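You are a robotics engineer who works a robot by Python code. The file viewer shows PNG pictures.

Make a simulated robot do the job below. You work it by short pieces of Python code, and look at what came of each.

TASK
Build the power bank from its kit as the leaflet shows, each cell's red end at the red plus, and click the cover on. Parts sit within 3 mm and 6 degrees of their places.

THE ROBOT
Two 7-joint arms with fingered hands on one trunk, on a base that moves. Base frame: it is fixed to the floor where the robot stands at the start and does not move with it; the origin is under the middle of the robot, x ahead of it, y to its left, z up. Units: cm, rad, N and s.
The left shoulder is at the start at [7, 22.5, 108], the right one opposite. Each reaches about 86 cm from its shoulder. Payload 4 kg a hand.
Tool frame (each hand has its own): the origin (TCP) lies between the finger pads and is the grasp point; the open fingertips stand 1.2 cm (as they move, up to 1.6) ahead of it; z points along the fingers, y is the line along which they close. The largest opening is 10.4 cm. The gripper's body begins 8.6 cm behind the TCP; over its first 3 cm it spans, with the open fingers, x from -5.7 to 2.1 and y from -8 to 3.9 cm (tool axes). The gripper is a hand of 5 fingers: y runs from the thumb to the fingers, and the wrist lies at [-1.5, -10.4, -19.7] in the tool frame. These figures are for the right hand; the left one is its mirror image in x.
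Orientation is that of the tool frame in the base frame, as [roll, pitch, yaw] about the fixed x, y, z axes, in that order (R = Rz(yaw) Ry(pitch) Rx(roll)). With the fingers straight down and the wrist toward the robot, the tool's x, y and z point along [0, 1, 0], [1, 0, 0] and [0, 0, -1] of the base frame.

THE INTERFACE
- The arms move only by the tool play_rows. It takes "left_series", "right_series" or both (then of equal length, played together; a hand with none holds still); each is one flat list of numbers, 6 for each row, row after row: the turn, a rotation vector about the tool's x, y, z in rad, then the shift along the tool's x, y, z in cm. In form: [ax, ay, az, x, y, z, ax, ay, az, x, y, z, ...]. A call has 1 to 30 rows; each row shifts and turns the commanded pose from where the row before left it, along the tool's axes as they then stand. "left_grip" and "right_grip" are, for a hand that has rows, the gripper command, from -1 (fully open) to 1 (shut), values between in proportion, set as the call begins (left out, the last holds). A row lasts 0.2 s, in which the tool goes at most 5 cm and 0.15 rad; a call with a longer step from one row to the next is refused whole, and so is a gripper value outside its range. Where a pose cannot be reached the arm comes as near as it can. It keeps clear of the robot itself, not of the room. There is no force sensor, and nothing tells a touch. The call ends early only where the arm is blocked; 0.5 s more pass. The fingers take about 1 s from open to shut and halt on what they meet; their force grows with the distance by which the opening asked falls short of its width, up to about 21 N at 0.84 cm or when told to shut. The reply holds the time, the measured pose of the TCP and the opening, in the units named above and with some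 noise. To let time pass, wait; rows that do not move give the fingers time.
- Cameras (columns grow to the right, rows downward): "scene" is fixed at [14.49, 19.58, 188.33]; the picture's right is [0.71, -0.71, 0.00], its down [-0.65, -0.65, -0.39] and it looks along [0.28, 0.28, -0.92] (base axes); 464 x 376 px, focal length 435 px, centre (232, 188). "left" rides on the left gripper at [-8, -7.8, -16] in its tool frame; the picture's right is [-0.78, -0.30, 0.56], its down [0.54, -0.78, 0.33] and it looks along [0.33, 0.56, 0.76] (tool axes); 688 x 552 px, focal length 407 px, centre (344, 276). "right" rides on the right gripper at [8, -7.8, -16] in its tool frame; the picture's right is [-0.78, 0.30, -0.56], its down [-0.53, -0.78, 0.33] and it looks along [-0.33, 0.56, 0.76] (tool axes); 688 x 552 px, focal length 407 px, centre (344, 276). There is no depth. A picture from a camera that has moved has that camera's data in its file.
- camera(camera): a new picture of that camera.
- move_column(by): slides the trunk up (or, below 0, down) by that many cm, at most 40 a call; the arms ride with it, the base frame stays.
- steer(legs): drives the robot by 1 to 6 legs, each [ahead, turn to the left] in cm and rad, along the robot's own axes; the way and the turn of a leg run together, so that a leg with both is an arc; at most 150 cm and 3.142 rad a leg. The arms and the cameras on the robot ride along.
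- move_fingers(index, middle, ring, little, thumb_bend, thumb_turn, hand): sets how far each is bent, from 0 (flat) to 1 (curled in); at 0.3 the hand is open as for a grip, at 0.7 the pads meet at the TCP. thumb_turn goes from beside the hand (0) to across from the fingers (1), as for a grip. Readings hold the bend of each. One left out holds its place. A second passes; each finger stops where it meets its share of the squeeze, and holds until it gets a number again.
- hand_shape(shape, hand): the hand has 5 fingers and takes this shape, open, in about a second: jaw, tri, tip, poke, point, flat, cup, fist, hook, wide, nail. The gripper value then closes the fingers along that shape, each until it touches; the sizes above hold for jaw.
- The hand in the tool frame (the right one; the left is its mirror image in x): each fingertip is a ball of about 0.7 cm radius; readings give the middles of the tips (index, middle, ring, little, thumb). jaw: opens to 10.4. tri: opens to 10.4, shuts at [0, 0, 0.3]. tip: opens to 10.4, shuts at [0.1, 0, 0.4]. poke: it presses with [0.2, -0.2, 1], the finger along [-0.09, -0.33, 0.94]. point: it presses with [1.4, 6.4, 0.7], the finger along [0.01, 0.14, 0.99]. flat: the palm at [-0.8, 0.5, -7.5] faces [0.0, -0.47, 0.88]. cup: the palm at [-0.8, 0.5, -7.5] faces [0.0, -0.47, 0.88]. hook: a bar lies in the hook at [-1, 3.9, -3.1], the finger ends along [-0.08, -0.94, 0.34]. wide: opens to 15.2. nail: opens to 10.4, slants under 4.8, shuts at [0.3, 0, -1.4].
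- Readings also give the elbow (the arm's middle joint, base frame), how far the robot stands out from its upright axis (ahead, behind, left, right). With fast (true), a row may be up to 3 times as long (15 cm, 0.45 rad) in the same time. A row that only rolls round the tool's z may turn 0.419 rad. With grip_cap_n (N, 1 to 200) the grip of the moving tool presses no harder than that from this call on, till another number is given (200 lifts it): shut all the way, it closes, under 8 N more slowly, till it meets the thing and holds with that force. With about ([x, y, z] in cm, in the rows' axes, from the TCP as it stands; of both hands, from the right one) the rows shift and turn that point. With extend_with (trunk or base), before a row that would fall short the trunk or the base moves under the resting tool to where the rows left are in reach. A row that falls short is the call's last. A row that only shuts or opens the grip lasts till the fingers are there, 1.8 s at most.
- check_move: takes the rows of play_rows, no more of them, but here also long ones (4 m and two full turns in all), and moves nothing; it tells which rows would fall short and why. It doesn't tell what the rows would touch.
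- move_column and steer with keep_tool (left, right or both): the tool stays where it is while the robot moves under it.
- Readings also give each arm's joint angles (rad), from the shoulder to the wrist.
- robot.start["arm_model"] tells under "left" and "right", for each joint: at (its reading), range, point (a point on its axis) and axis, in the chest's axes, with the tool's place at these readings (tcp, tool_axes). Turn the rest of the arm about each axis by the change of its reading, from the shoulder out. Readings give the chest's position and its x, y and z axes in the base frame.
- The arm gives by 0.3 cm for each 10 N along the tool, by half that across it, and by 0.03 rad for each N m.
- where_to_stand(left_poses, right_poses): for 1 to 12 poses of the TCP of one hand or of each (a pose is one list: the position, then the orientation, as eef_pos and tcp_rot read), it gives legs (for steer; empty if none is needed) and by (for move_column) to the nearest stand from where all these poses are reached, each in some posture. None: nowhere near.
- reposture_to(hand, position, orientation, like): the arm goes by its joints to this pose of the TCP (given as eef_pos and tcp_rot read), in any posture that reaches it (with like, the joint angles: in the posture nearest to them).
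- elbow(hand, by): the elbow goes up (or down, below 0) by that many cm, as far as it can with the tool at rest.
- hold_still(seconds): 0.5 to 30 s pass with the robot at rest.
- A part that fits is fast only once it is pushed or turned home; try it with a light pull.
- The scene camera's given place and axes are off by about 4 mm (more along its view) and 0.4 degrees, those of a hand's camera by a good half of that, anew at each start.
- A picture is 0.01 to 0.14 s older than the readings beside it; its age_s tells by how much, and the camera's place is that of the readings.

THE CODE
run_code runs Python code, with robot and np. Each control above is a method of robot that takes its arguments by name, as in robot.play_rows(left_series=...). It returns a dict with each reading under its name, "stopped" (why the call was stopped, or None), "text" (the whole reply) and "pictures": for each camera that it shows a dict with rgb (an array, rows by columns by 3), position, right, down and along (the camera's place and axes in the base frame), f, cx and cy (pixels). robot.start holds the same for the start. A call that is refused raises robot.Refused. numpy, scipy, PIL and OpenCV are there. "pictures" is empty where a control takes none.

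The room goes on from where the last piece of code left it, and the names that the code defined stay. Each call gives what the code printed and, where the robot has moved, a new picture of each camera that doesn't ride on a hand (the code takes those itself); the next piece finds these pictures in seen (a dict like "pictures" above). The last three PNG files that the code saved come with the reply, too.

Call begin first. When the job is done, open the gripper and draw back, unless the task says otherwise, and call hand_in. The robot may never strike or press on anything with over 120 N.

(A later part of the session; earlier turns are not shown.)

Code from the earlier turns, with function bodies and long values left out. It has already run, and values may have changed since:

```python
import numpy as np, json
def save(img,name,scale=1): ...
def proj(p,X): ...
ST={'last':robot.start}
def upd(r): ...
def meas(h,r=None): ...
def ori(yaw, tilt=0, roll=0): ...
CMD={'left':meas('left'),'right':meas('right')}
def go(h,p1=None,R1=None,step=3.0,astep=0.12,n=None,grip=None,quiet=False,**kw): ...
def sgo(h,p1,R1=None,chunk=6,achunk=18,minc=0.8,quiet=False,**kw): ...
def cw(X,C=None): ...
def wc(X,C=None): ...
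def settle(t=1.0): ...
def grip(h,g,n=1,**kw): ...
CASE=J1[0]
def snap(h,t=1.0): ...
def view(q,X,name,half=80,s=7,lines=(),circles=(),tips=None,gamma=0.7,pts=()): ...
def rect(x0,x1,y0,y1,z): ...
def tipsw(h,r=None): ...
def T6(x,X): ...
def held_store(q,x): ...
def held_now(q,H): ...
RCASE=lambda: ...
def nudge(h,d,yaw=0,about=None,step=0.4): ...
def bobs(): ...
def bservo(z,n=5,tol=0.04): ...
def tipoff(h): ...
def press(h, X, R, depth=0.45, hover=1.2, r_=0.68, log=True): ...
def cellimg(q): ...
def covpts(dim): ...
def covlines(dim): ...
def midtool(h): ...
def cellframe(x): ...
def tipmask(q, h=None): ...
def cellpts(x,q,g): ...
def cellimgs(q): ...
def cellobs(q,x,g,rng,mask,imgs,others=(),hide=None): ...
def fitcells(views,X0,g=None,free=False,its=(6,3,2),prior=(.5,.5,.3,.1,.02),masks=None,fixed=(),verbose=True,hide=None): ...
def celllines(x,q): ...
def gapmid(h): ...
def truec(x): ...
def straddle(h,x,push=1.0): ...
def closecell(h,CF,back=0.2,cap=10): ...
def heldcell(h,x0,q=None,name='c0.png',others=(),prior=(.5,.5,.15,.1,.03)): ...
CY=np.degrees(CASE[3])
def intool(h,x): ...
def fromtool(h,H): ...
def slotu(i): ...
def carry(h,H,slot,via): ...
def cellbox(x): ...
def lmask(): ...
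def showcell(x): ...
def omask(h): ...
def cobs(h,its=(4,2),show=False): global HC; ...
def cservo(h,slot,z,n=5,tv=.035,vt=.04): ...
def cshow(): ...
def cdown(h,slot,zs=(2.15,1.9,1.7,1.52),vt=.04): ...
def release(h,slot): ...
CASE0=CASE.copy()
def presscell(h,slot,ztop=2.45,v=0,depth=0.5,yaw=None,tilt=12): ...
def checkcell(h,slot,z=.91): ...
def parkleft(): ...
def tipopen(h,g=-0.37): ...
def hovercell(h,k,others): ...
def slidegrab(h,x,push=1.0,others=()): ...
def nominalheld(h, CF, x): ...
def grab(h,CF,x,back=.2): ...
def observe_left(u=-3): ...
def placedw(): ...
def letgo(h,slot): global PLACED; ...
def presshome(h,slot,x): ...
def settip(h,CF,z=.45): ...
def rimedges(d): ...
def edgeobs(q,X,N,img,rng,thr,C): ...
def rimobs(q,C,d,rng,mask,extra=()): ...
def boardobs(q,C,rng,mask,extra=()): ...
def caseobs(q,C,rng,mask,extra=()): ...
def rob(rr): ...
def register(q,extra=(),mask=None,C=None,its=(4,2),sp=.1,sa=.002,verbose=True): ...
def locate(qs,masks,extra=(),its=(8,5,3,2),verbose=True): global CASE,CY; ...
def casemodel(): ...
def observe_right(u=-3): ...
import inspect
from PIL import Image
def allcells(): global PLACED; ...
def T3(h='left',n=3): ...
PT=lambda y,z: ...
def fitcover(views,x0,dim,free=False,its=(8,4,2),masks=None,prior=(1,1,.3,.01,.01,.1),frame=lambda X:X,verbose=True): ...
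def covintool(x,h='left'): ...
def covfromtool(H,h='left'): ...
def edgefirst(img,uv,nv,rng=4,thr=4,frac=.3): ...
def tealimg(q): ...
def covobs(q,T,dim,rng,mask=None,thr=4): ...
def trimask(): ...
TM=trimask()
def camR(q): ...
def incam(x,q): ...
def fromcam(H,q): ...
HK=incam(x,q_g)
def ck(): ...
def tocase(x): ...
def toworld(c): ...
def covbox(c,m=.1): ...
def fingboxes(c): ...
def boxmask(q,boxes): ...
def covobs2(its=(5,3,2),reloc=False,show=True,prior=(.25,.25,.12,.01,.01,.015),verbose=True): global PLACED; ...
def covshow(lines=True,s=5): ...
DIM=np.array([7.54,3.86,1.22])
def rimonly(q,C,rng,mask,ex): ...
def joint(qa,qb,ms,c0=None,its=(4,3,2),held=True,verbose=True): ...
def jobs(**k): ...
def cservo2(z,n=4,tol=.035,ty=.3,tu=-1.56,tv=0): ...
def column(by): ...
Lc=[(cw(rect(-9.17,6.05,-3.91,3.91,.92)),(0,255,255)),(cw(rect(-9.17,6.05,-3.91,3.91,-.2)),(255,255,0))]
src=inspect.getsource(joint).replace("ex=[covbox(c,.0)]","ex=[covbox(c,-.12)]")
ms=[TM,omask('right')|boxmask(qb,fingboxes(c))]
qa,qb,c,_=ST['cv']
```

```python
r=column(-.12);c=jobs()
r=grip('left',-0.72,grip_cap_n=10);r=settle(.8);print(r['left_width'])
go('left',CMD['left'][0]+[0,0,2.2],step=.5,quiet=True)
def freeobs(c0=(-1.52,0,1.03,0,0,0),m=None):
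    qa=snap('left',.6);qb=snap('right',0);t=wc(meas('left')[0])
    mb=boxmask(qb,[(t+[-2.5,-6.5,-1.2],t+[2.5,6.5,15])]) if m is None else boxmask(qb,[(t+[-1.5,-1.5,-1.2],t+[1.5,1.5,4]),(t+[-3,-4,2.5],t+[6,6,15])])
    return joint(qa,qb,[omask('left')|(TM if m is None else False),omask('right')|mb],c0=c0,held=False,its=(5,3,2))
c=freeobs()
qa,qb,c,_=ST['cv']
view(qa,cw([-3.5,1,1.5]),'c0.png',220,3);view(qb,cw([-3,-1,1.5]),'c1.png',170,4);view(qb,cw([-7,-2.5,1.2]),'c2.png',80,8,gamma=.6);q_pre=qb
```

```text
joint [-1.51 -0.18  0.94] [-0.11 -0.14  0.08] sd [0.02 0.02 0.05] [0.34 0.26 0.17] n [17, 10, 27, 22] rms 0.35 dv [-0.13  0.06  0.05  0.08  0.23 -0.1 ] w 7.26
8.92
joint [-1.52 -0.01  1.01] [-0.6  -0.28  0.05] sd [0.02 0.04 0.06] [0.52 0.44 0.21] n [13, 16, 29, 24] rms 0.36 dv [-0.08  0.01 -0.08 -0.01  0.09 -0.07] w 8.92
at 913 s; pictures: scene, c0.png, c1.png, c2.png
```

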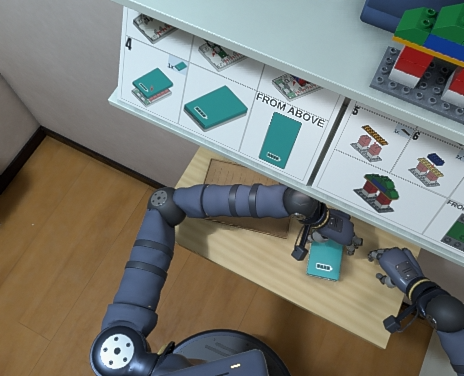

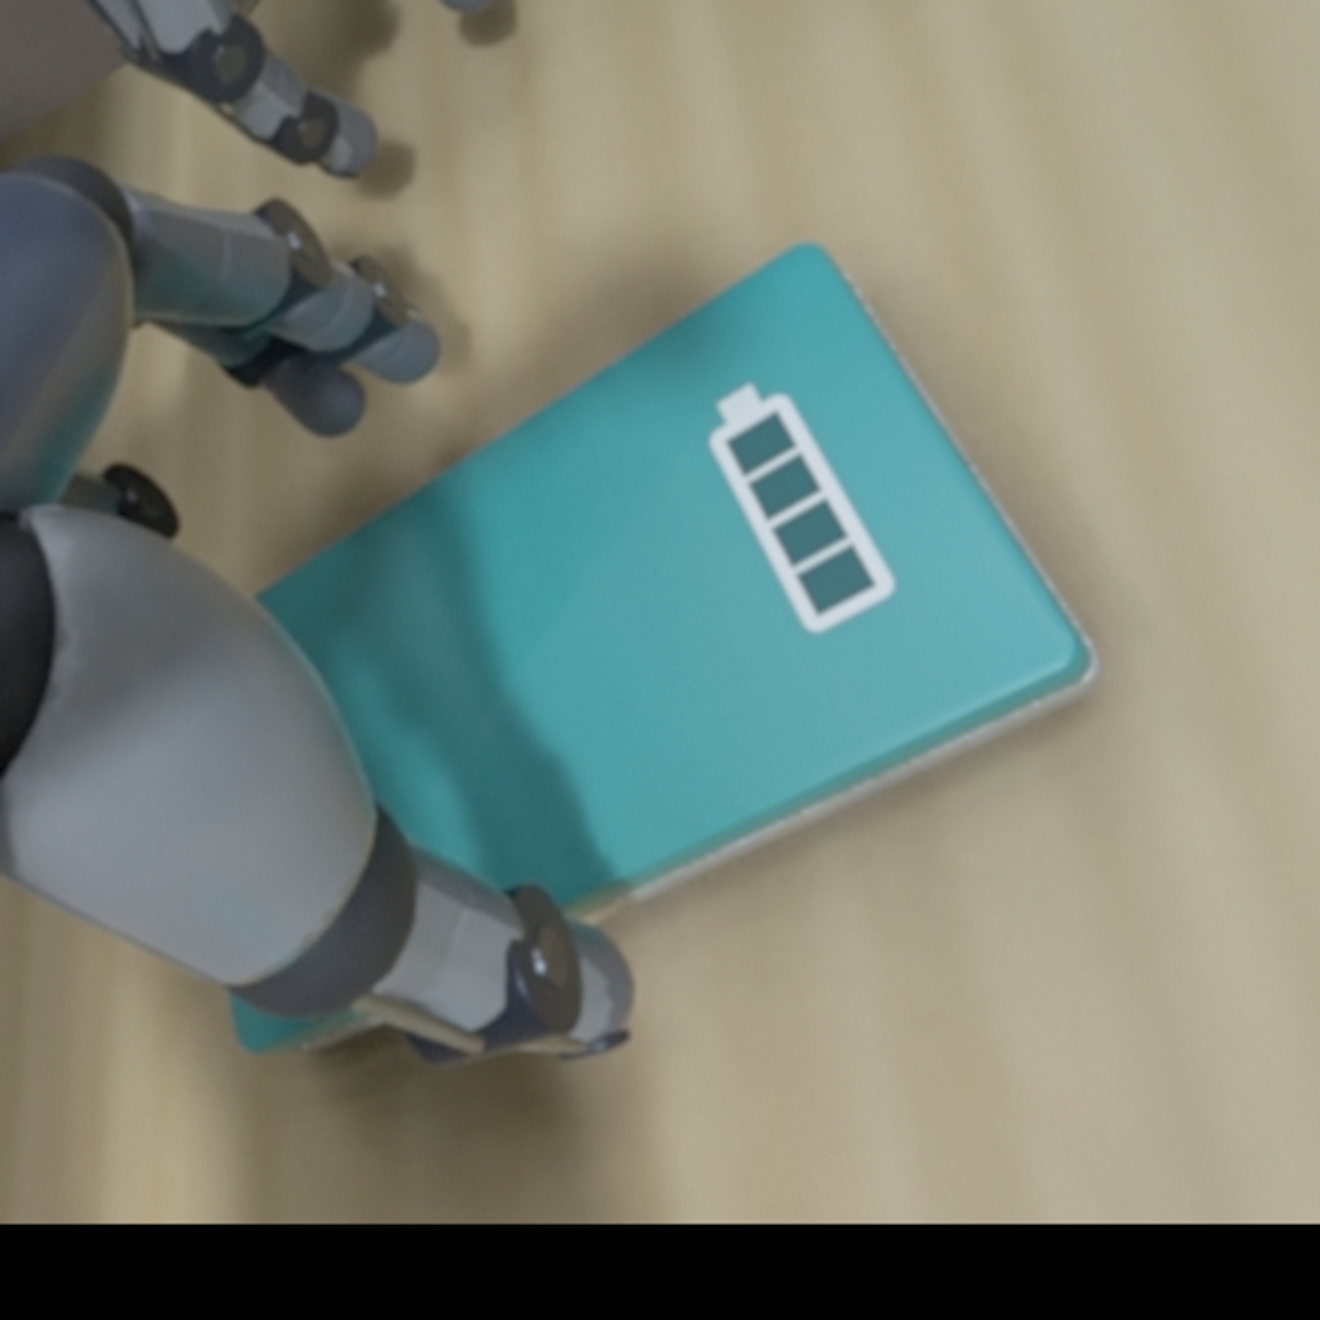

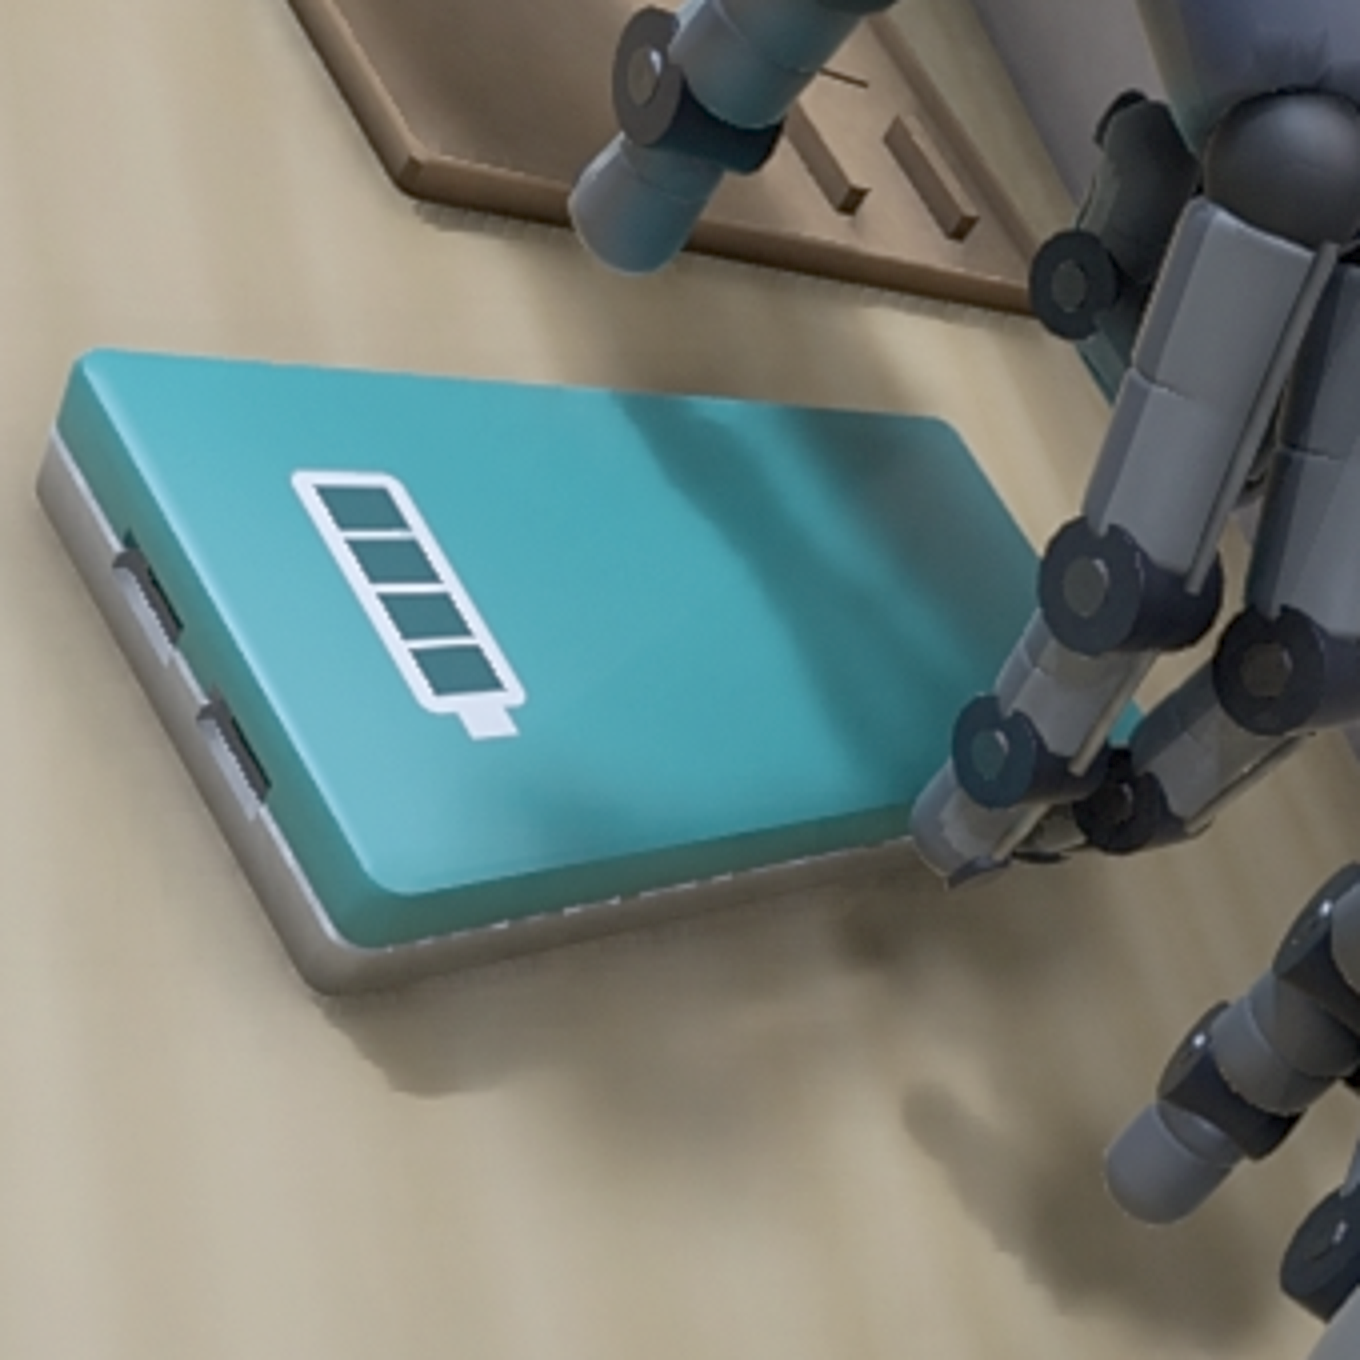

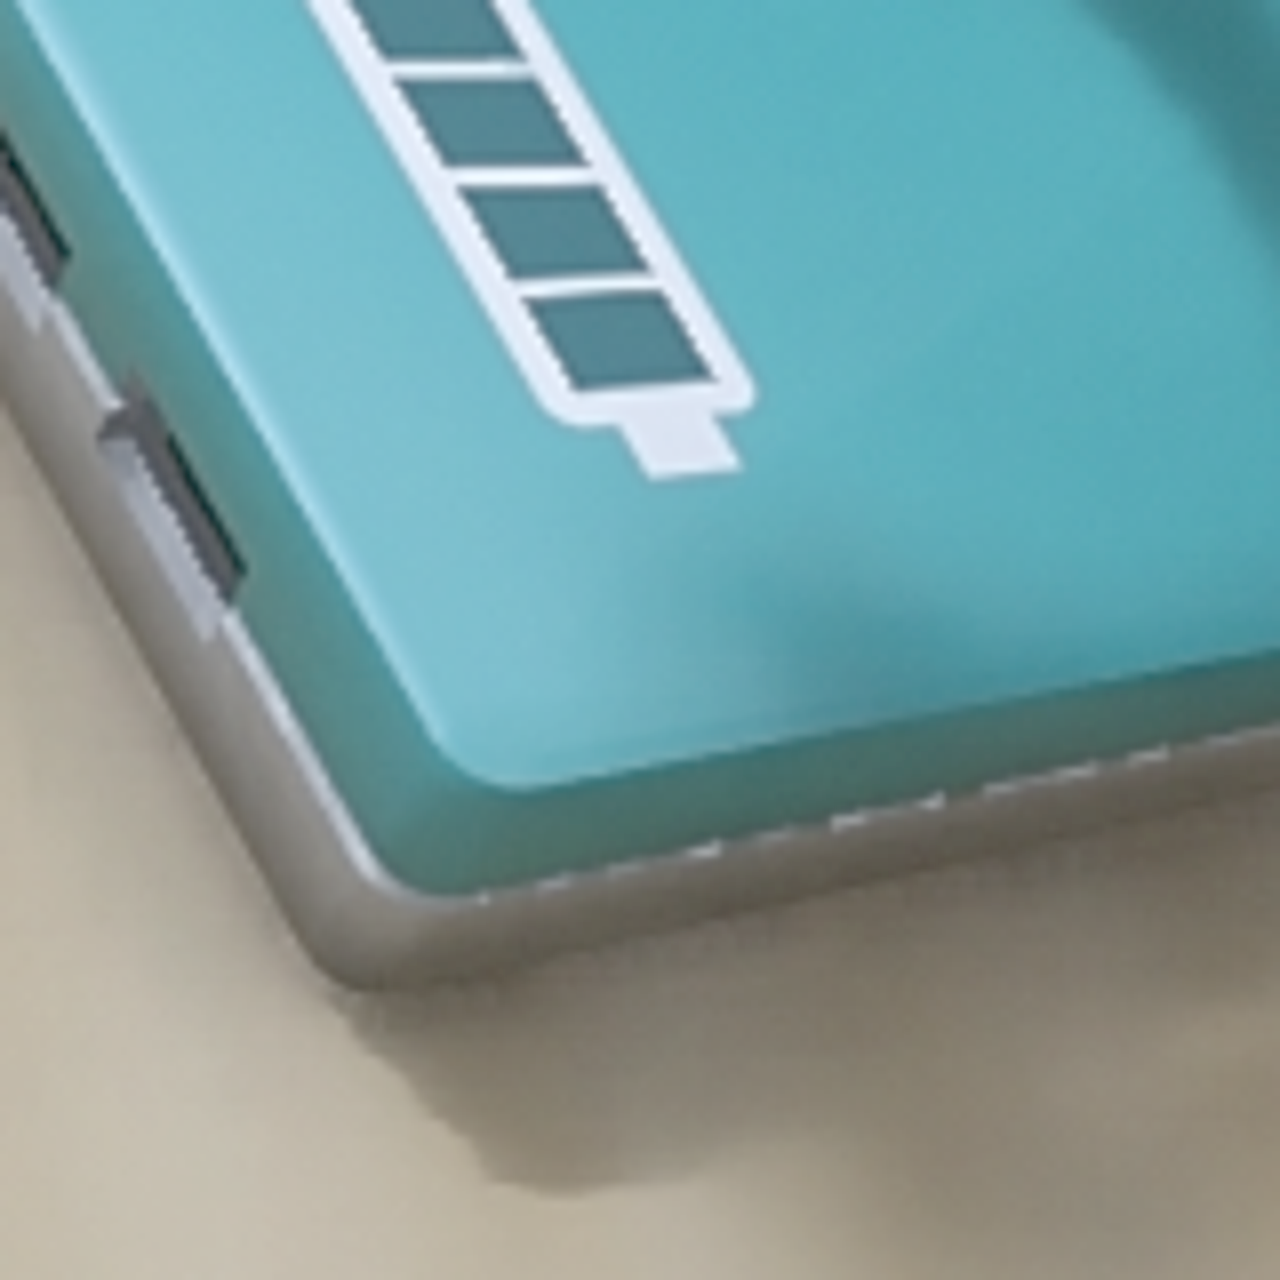

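```python
go('left',CMD['left'][0]+[0,0,.4],quiet=True)
upd(robot.hand_shape(shape='poke',hand='left'));settle(1)
def seam(qs,name,X=(-7.6,-3,1.0),half=55,s=6):
    ims=[]
    for q in qs:
        u,v=proj(q,cw(X)).round().astype(int)
        im=np.array(Image.fromarray(q['rgb']).crop((u-half,v-half,u+half,v+half)).resize((2*half*s,2*half*s),Image.BICUBIC));ims.append((255*(im/255.)**.6).astype(np.uint8))
    while len(ims)%2: ims.append(ims[0]*0)
    save(np.concatenate([np.concatenate(ims[i:i+2],1) for i in range(0,len(ims),2)],0),name)
def presscover(u,v,depth=.9,ztop=2.2,h='left',tilt=12):
    R=ori(CY-70,tilt);off=tipoff(h);P=lambda z: cw([u,v,z+.66])-R@off
    sgo(h,P(ztop+1.0),R,chunk=5,quiet=True,minc=.3);qs=[snap('right',.5)]
    for z in np.arange(ztop+.1,ztop-depth-.01,-.25):
        go(h,P(z),R,quiet=True,step=.2);r=settle(.5);t=wc(tipsw(h)[0])-[0,0,.66];print('cmd %.2f'%z,'tip',t,'give %.2f'%(meas(h)[0][2]-P(z)[2]));qs.append(snap('right',0))
    go(h,P(ztop+1.1),R,quiet=True,step=.5);qs.append(snap('right',.6));return qs
qs=presscover(-1.56,0)
seam([qs[0],qs[3],qs[-2],qs[-1]],'c0.png');view(qs[-1],cw([-3,-1,1.5]),'c1.png',170,4)
```

```text
cmd 2.30 tip [-1.52 -0.06  2.1 ] give -0.20
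cmd 2.05 tip [-1.64  0.02  2.13] give 0.08
cmd 1.80 tip [-1.68 -0.07  1.95] give 0.17
cmd 1.55 tip [-1.67 -0.11  1.99] give 0.46
cmd 1.30 tip [-1.76  0.13  1.95] give 0.63
at 927 s; pictures: scene, c0.png, c1.png
```

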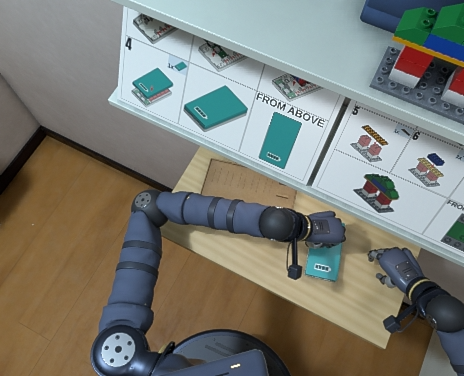

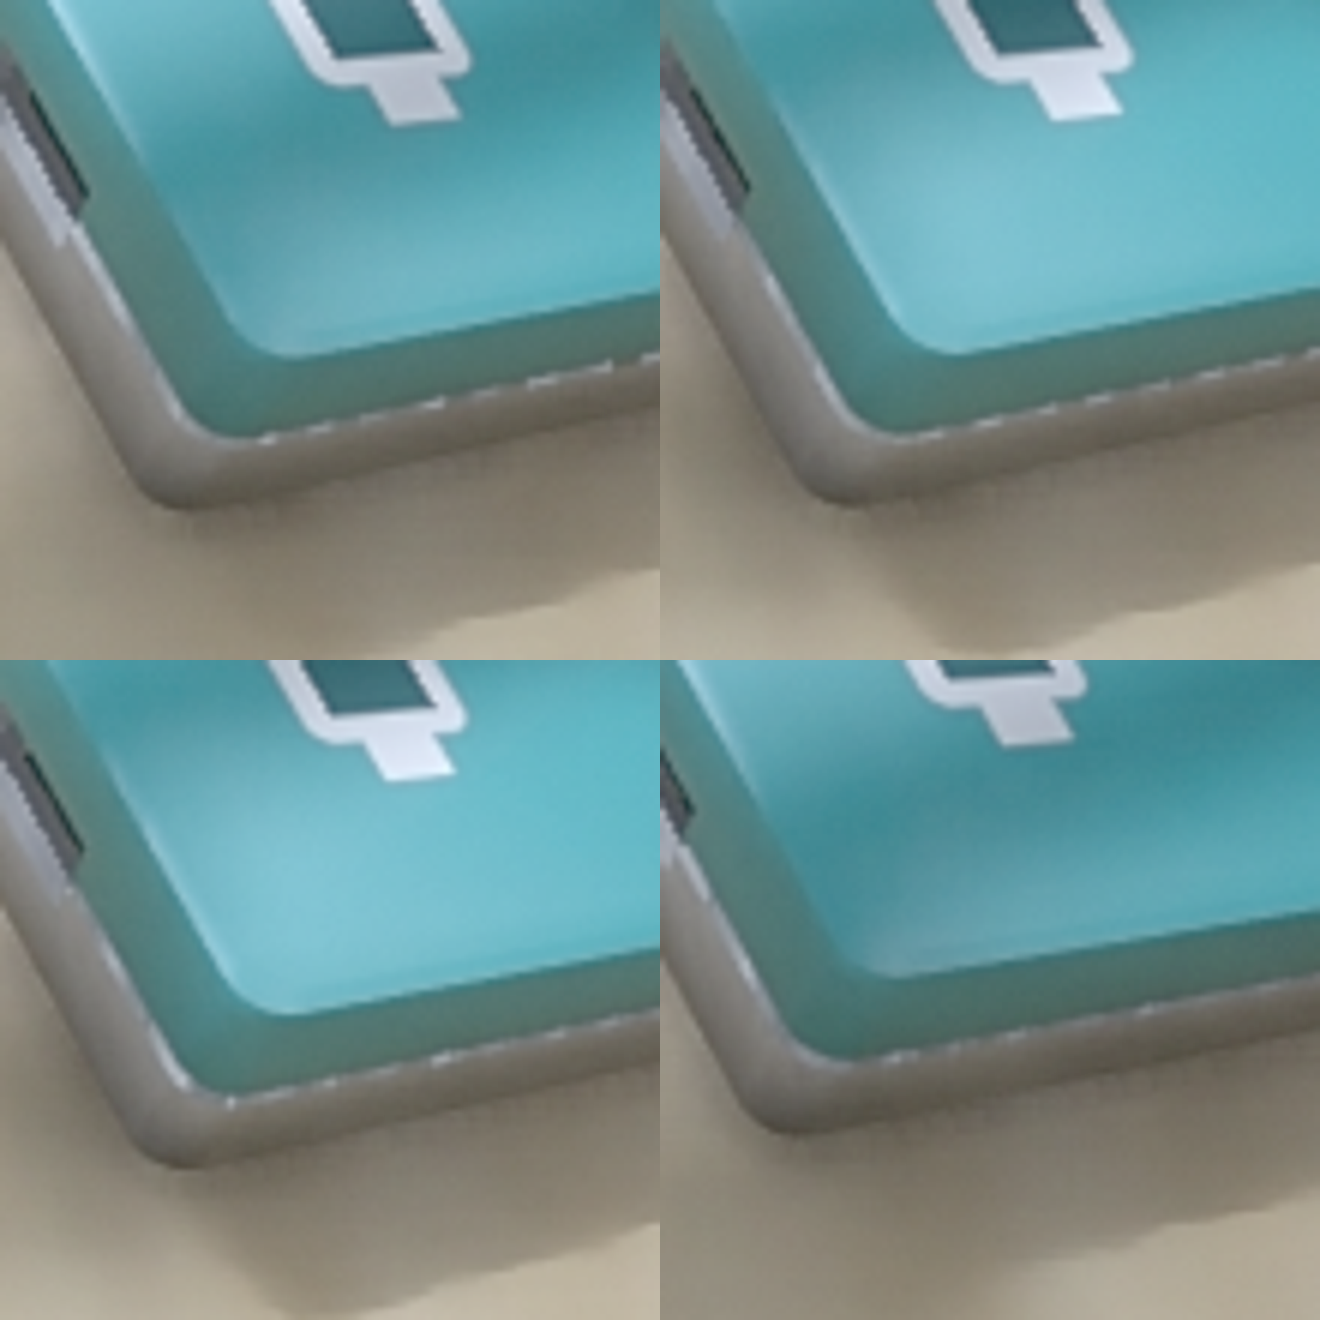

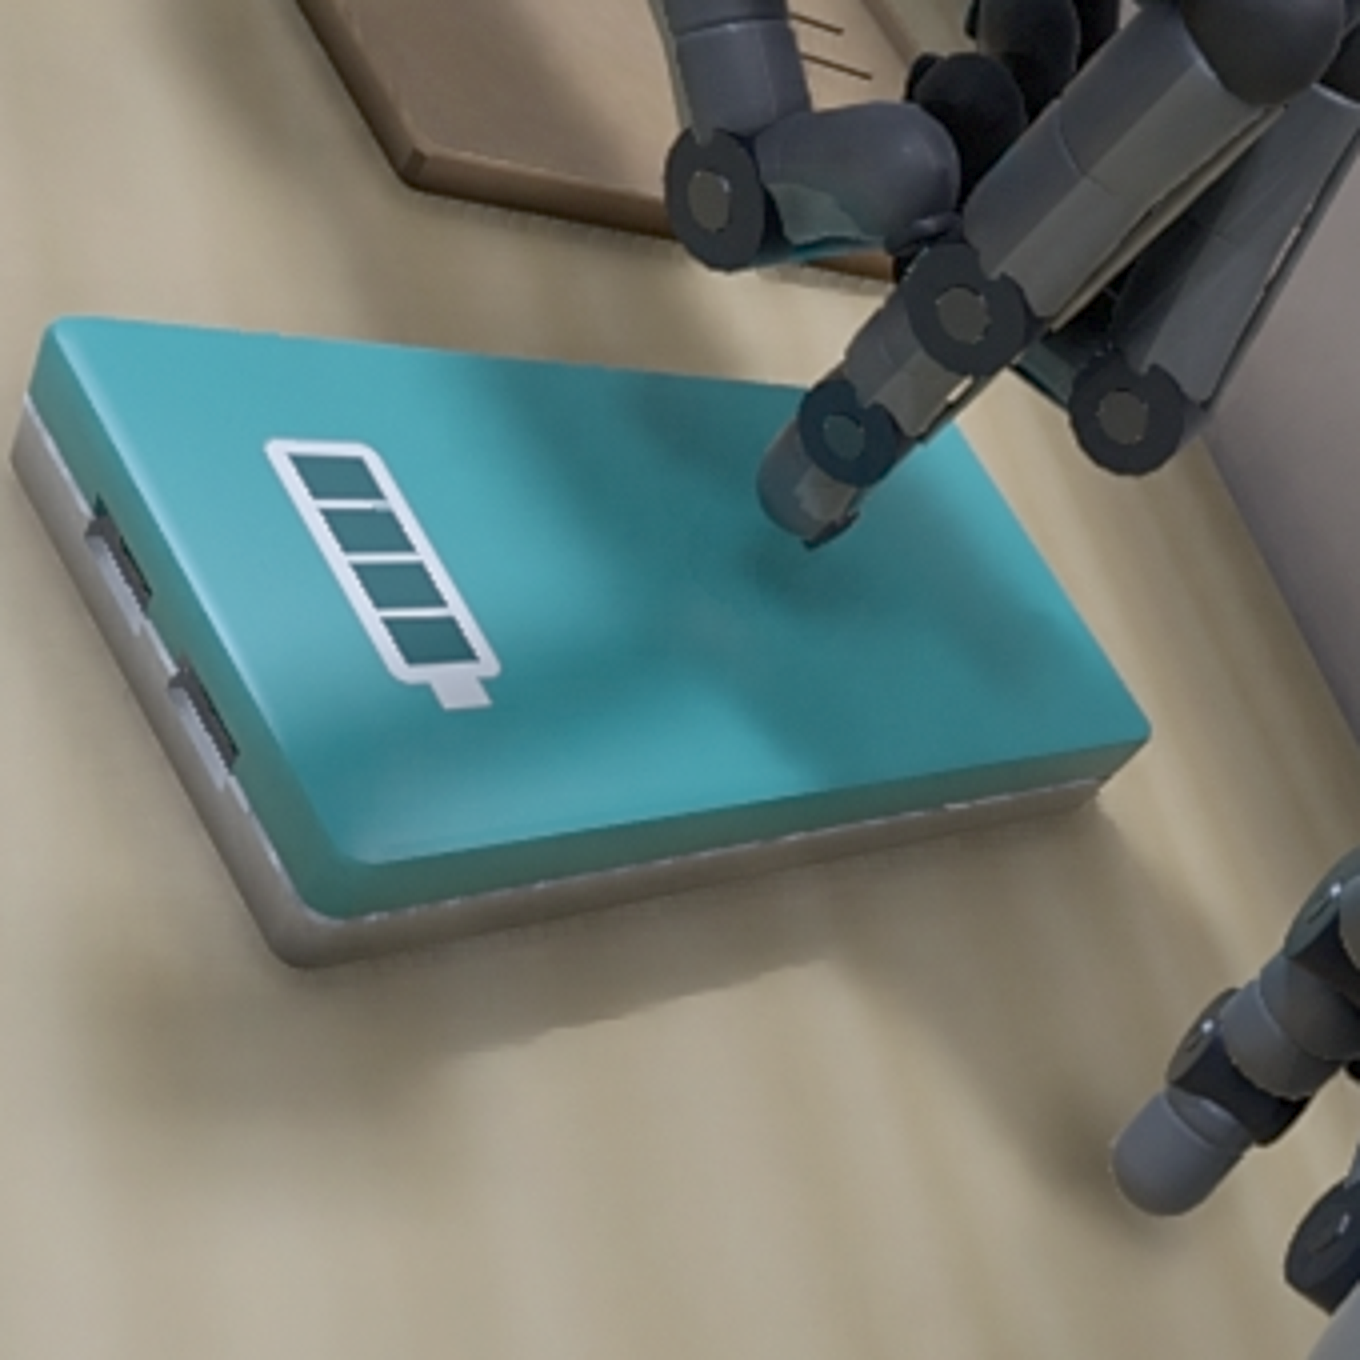

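```python
def relocate(m=None):
    global CASE,CY
    qa=snap('left',.5);qb=snap('right',0);t=wc(meas('left')[0])
    mb=boxmask(qb,[(t+[-1.5,-1.5,-1.2],t+[1.5,1.5,4]),(t+[-3,-4,2.0],t+[6,6,15])])
    x0=toworld(np.array([-1.54,0,.97,0,0,0]))
    x,_=fitcover([qa,qb],x0,DIM,masks=[omask('left'),omask('right')|mb],prior=(1,1,.05,.002,.002,.1),its=(14,8,4,2))
    C=np.r_[x[:2]+1.54*np.array([np.cos(x[5]),np.sin(x[5])]),CASE[2],x[5]]
    print('moved',wc(C[:3])[:2],np.degrees(C[3]-CASE[3]).round(2),'total',(C-CASE0)[:2],np.degrees(C[3]-CASE0[3]).round(2));CASE=C;CY=np.degrees(C[3])
    return qa,qb
qa,qb=relocate()
qs=presscover(-6.6,0,depth=.95);relocate()
qs2=presscover(3.4,0,depth=.95);qa,qb=relocate()
seam([qs[0],qs[-2]],'c0.png');seam([qs2[0],qs2[-2]],'c1.png',X=(3.5,-3.9,1),half=55);view(qb,cw([-3,-1,1.5]),'c2.png',170,4)
```

```text
cover [51.11 23.5  81.36] [-0.1   0.08 32.02] dim [7.54 3.86 1.22] n [24, 43] rms 0.76 sd [0.01 0.01 0.01] [0.1  0.09 0.12] []
moved [-0.17  0.36] -0.4 total [0.37 0.02] 0.29
cmd 2.30 tip [-6.55 -0.04  2.23] give -0.07
cmd 2.05 tip [-6.78  0.05  2.09] give 0.04
cmd 1.80 tip [-6.71 -0.09  2.1 ] give 0.29
cmd 1.55 tip [-6.73 -0.04  2.03] give 0.48
cmd 1.30 tip [-6.7  -0.1   2.09] give 0.78
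cover [51.07 23.49 81.32] [-0.03  0.01 32.19] dim [7.54 3.86 1.22] n [15, 34] rms 0.42 sd [0.01 0.01 0.02] [0.11 0.09 0.13] []
moved [-0.03  0.01] 0.17 total [0.34 0.01] 0.46
cmd 2.30 tip [3.32 0.14 2.37] give 0.08
cmd 2.05 tip [3.12 0.33 2.14] give 0.04
cmd 1.80 tip [3.19 0.24 2.09] give 0.24
cmd 1.55 tip [3.16 0.34 2.13] give 0.59
cmd 1.30 tip [3.07 0.3  2.1 ] give 0.81
cover [51.07 23.31 81.36] [-0.11  0.05 32.05] dim [7.54 3.86 1.22] n [39, 51] rms 0.85 sd [0.01 0.01 0.01] [0.1  0.09 0.1 ] []
moved [-0.1  -0.16] -0.14 total [ 0.34 -0.18] 0.32
at 950 s; pictures: scene, c0.png, c1.png, c2.png
```

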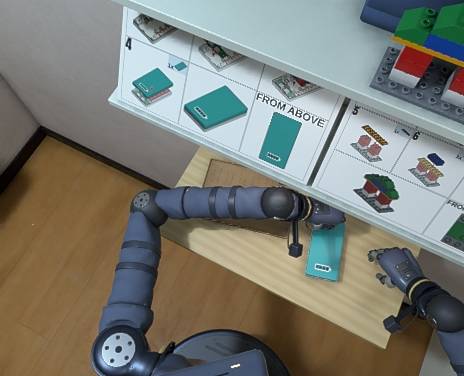

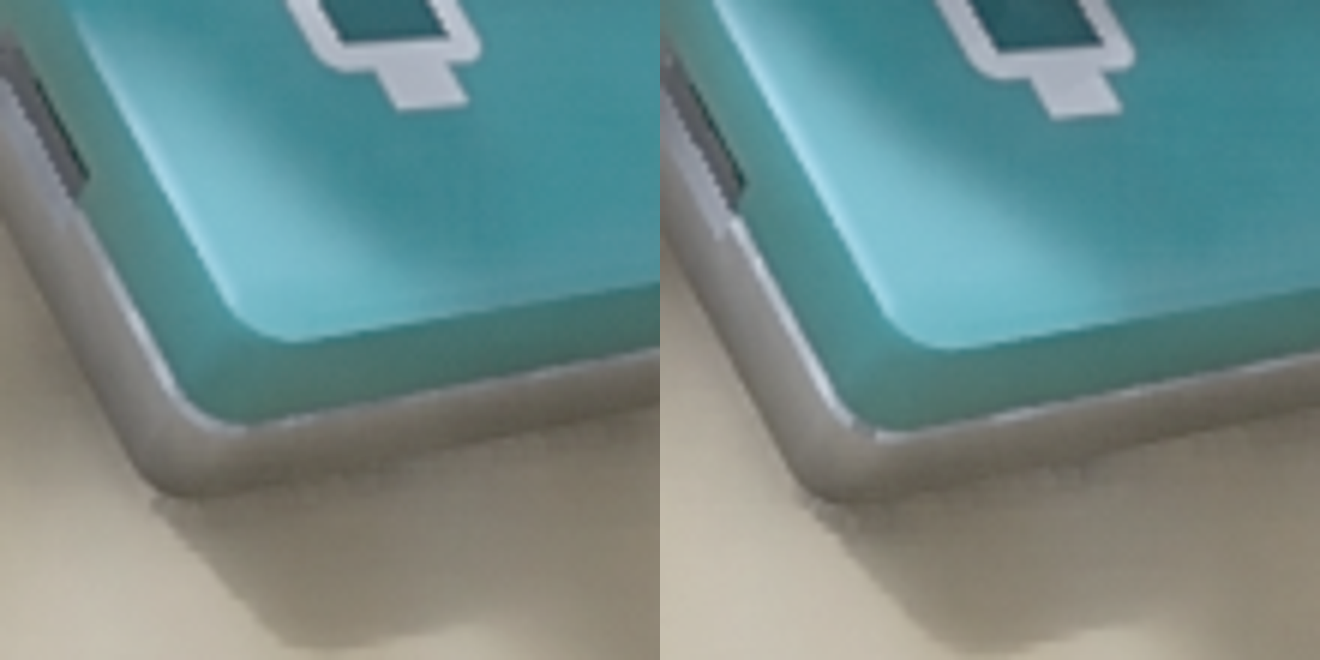

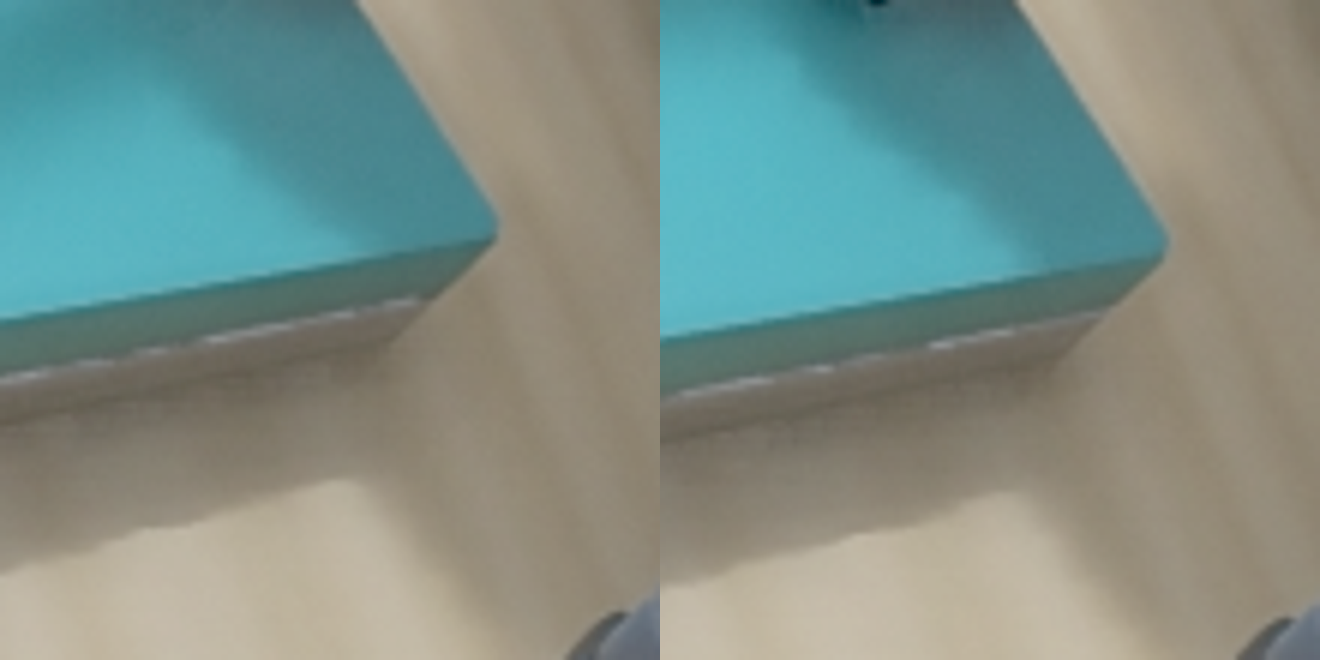

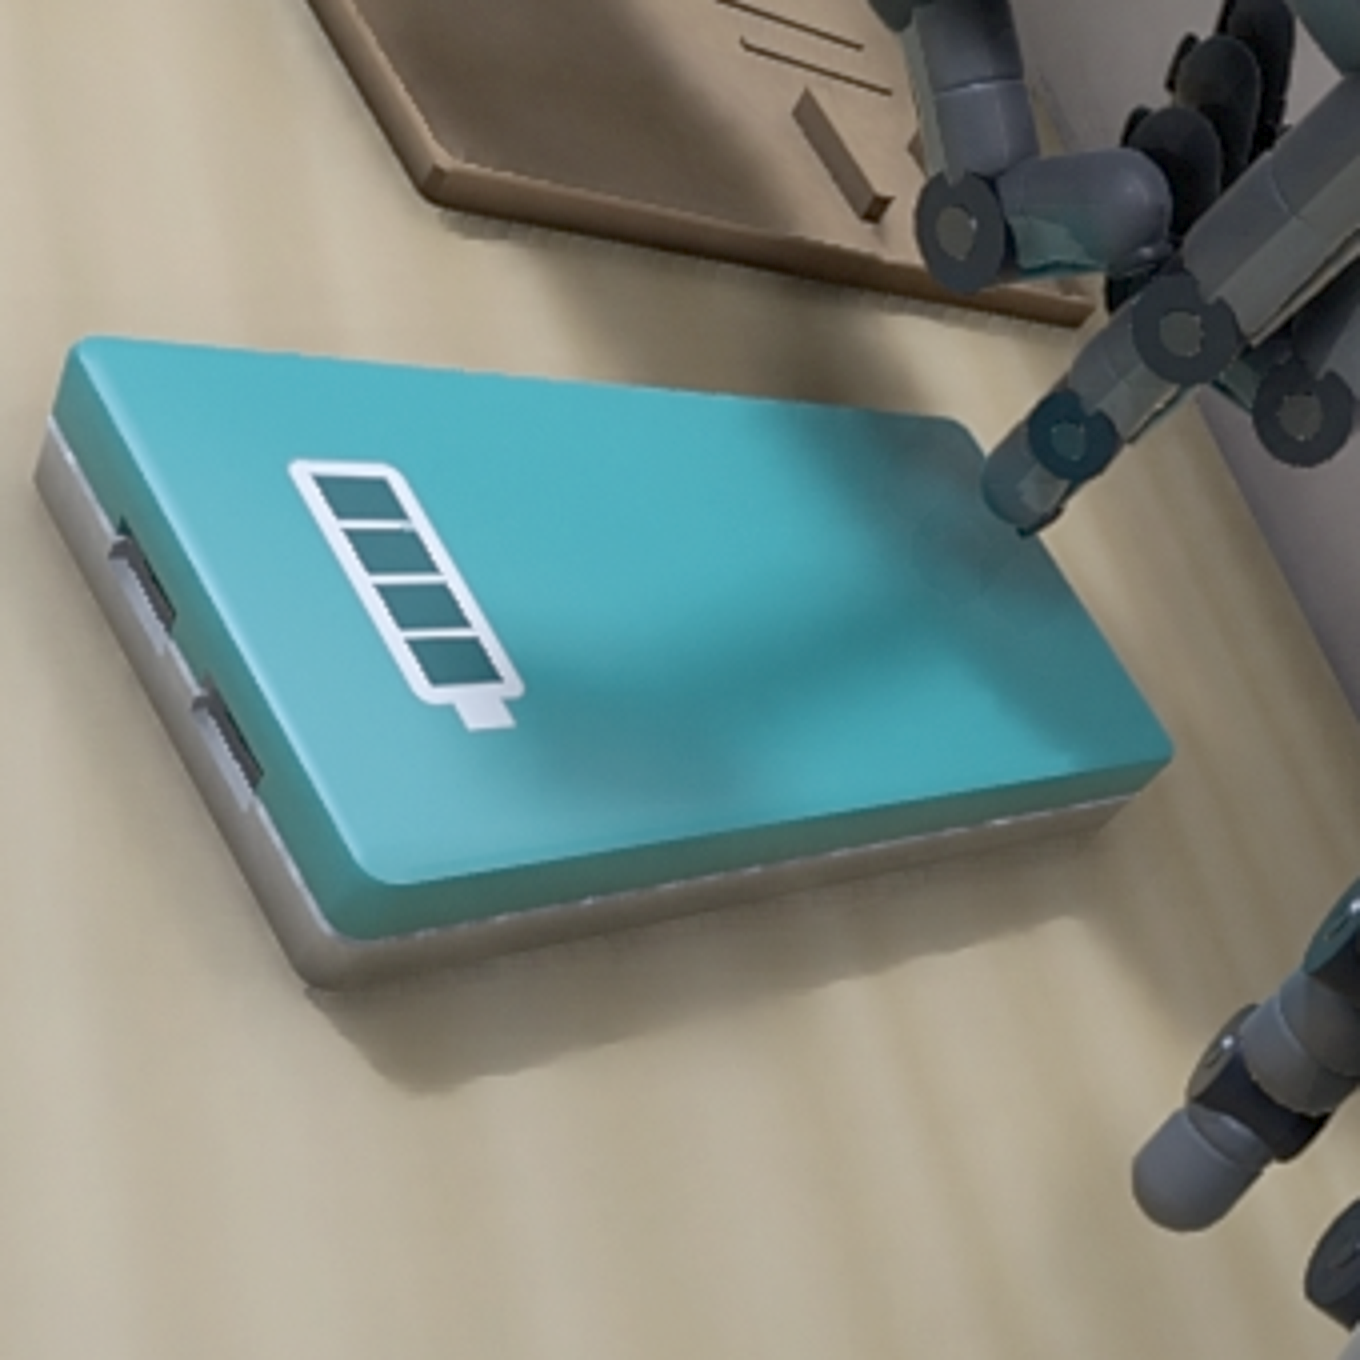

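```python
R=ori(CY-90)
sgo('left',cw([-.6,0,4.3]),R,chunk=5,minc=.3)
upd(robot.hand_shape(shape='tri',hand='left'));settle(.6);r=grip('left',-0.72,grip_cap_n=10);r=settle(.7);print(r['left_width'],wc(T3(n=1)))
go('left',cw([-.6,0.0,2.0]),R,step=.4,quiet=True);settle(.5);print(wc(T3(n=1)))
grip('left',1,grip_cap_n=12);r=settle(1.0);print('w',r['left_width'],wc(T3(n=1)))
qs=[snap('right',0)]
for d in (.25,.25):
    go('left',CMD['left'][0]+[0,0,d],step=.12,quiet=True);qs.append(snap('right',.6));print(ST['last']['left_width'],wc(T3(n=1))[:,2])
qs.append(snap('right',1.5))
seam(qs,'c0.png');view(qs[0],cw([-3,-1,1.5]),'c1.png',170,4);view(qs[-1],cw([-3,-1,1.5]),'c2.png',170,4)
```

```text
left t 951.9 stop None pos [51.52 23.77 84.68] abz [56.3   7.08 84.68] rpy [-179.62   -0.34   31.74] w 0.0 elbow [43.99 44.32 93.87] err [-0.35 -0.03  0.03] [ 0.5  -0.09 -0.3 ]
   clear [ 2.05 15.2   6.79] q [ 1.45  0.27 -1.19  1.62  1.52 -1.29 -0.09]
9.09 [[-1.55 -5.13  3.8 ]
 [ 0.14 -4.72  3.9 ]
 [-0.8   4.71  4.03]]
[[-1.58 -5.02  1.59]
 [ 0.17 -5.08  1.65]
 [-0.75  5.49  1.78]]
w 7.51 [[-1.53 -4.21  1.61]
 [ 0.17 -4.24  1.6 ]
 [-0.69  4.64  1.7 ]]
7.56 [1.82 1.81 1.91]
7.56 [2.   1.99 2.09]
at 966 s; pictures: scene, c0.png, c1.png, c2.png
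```

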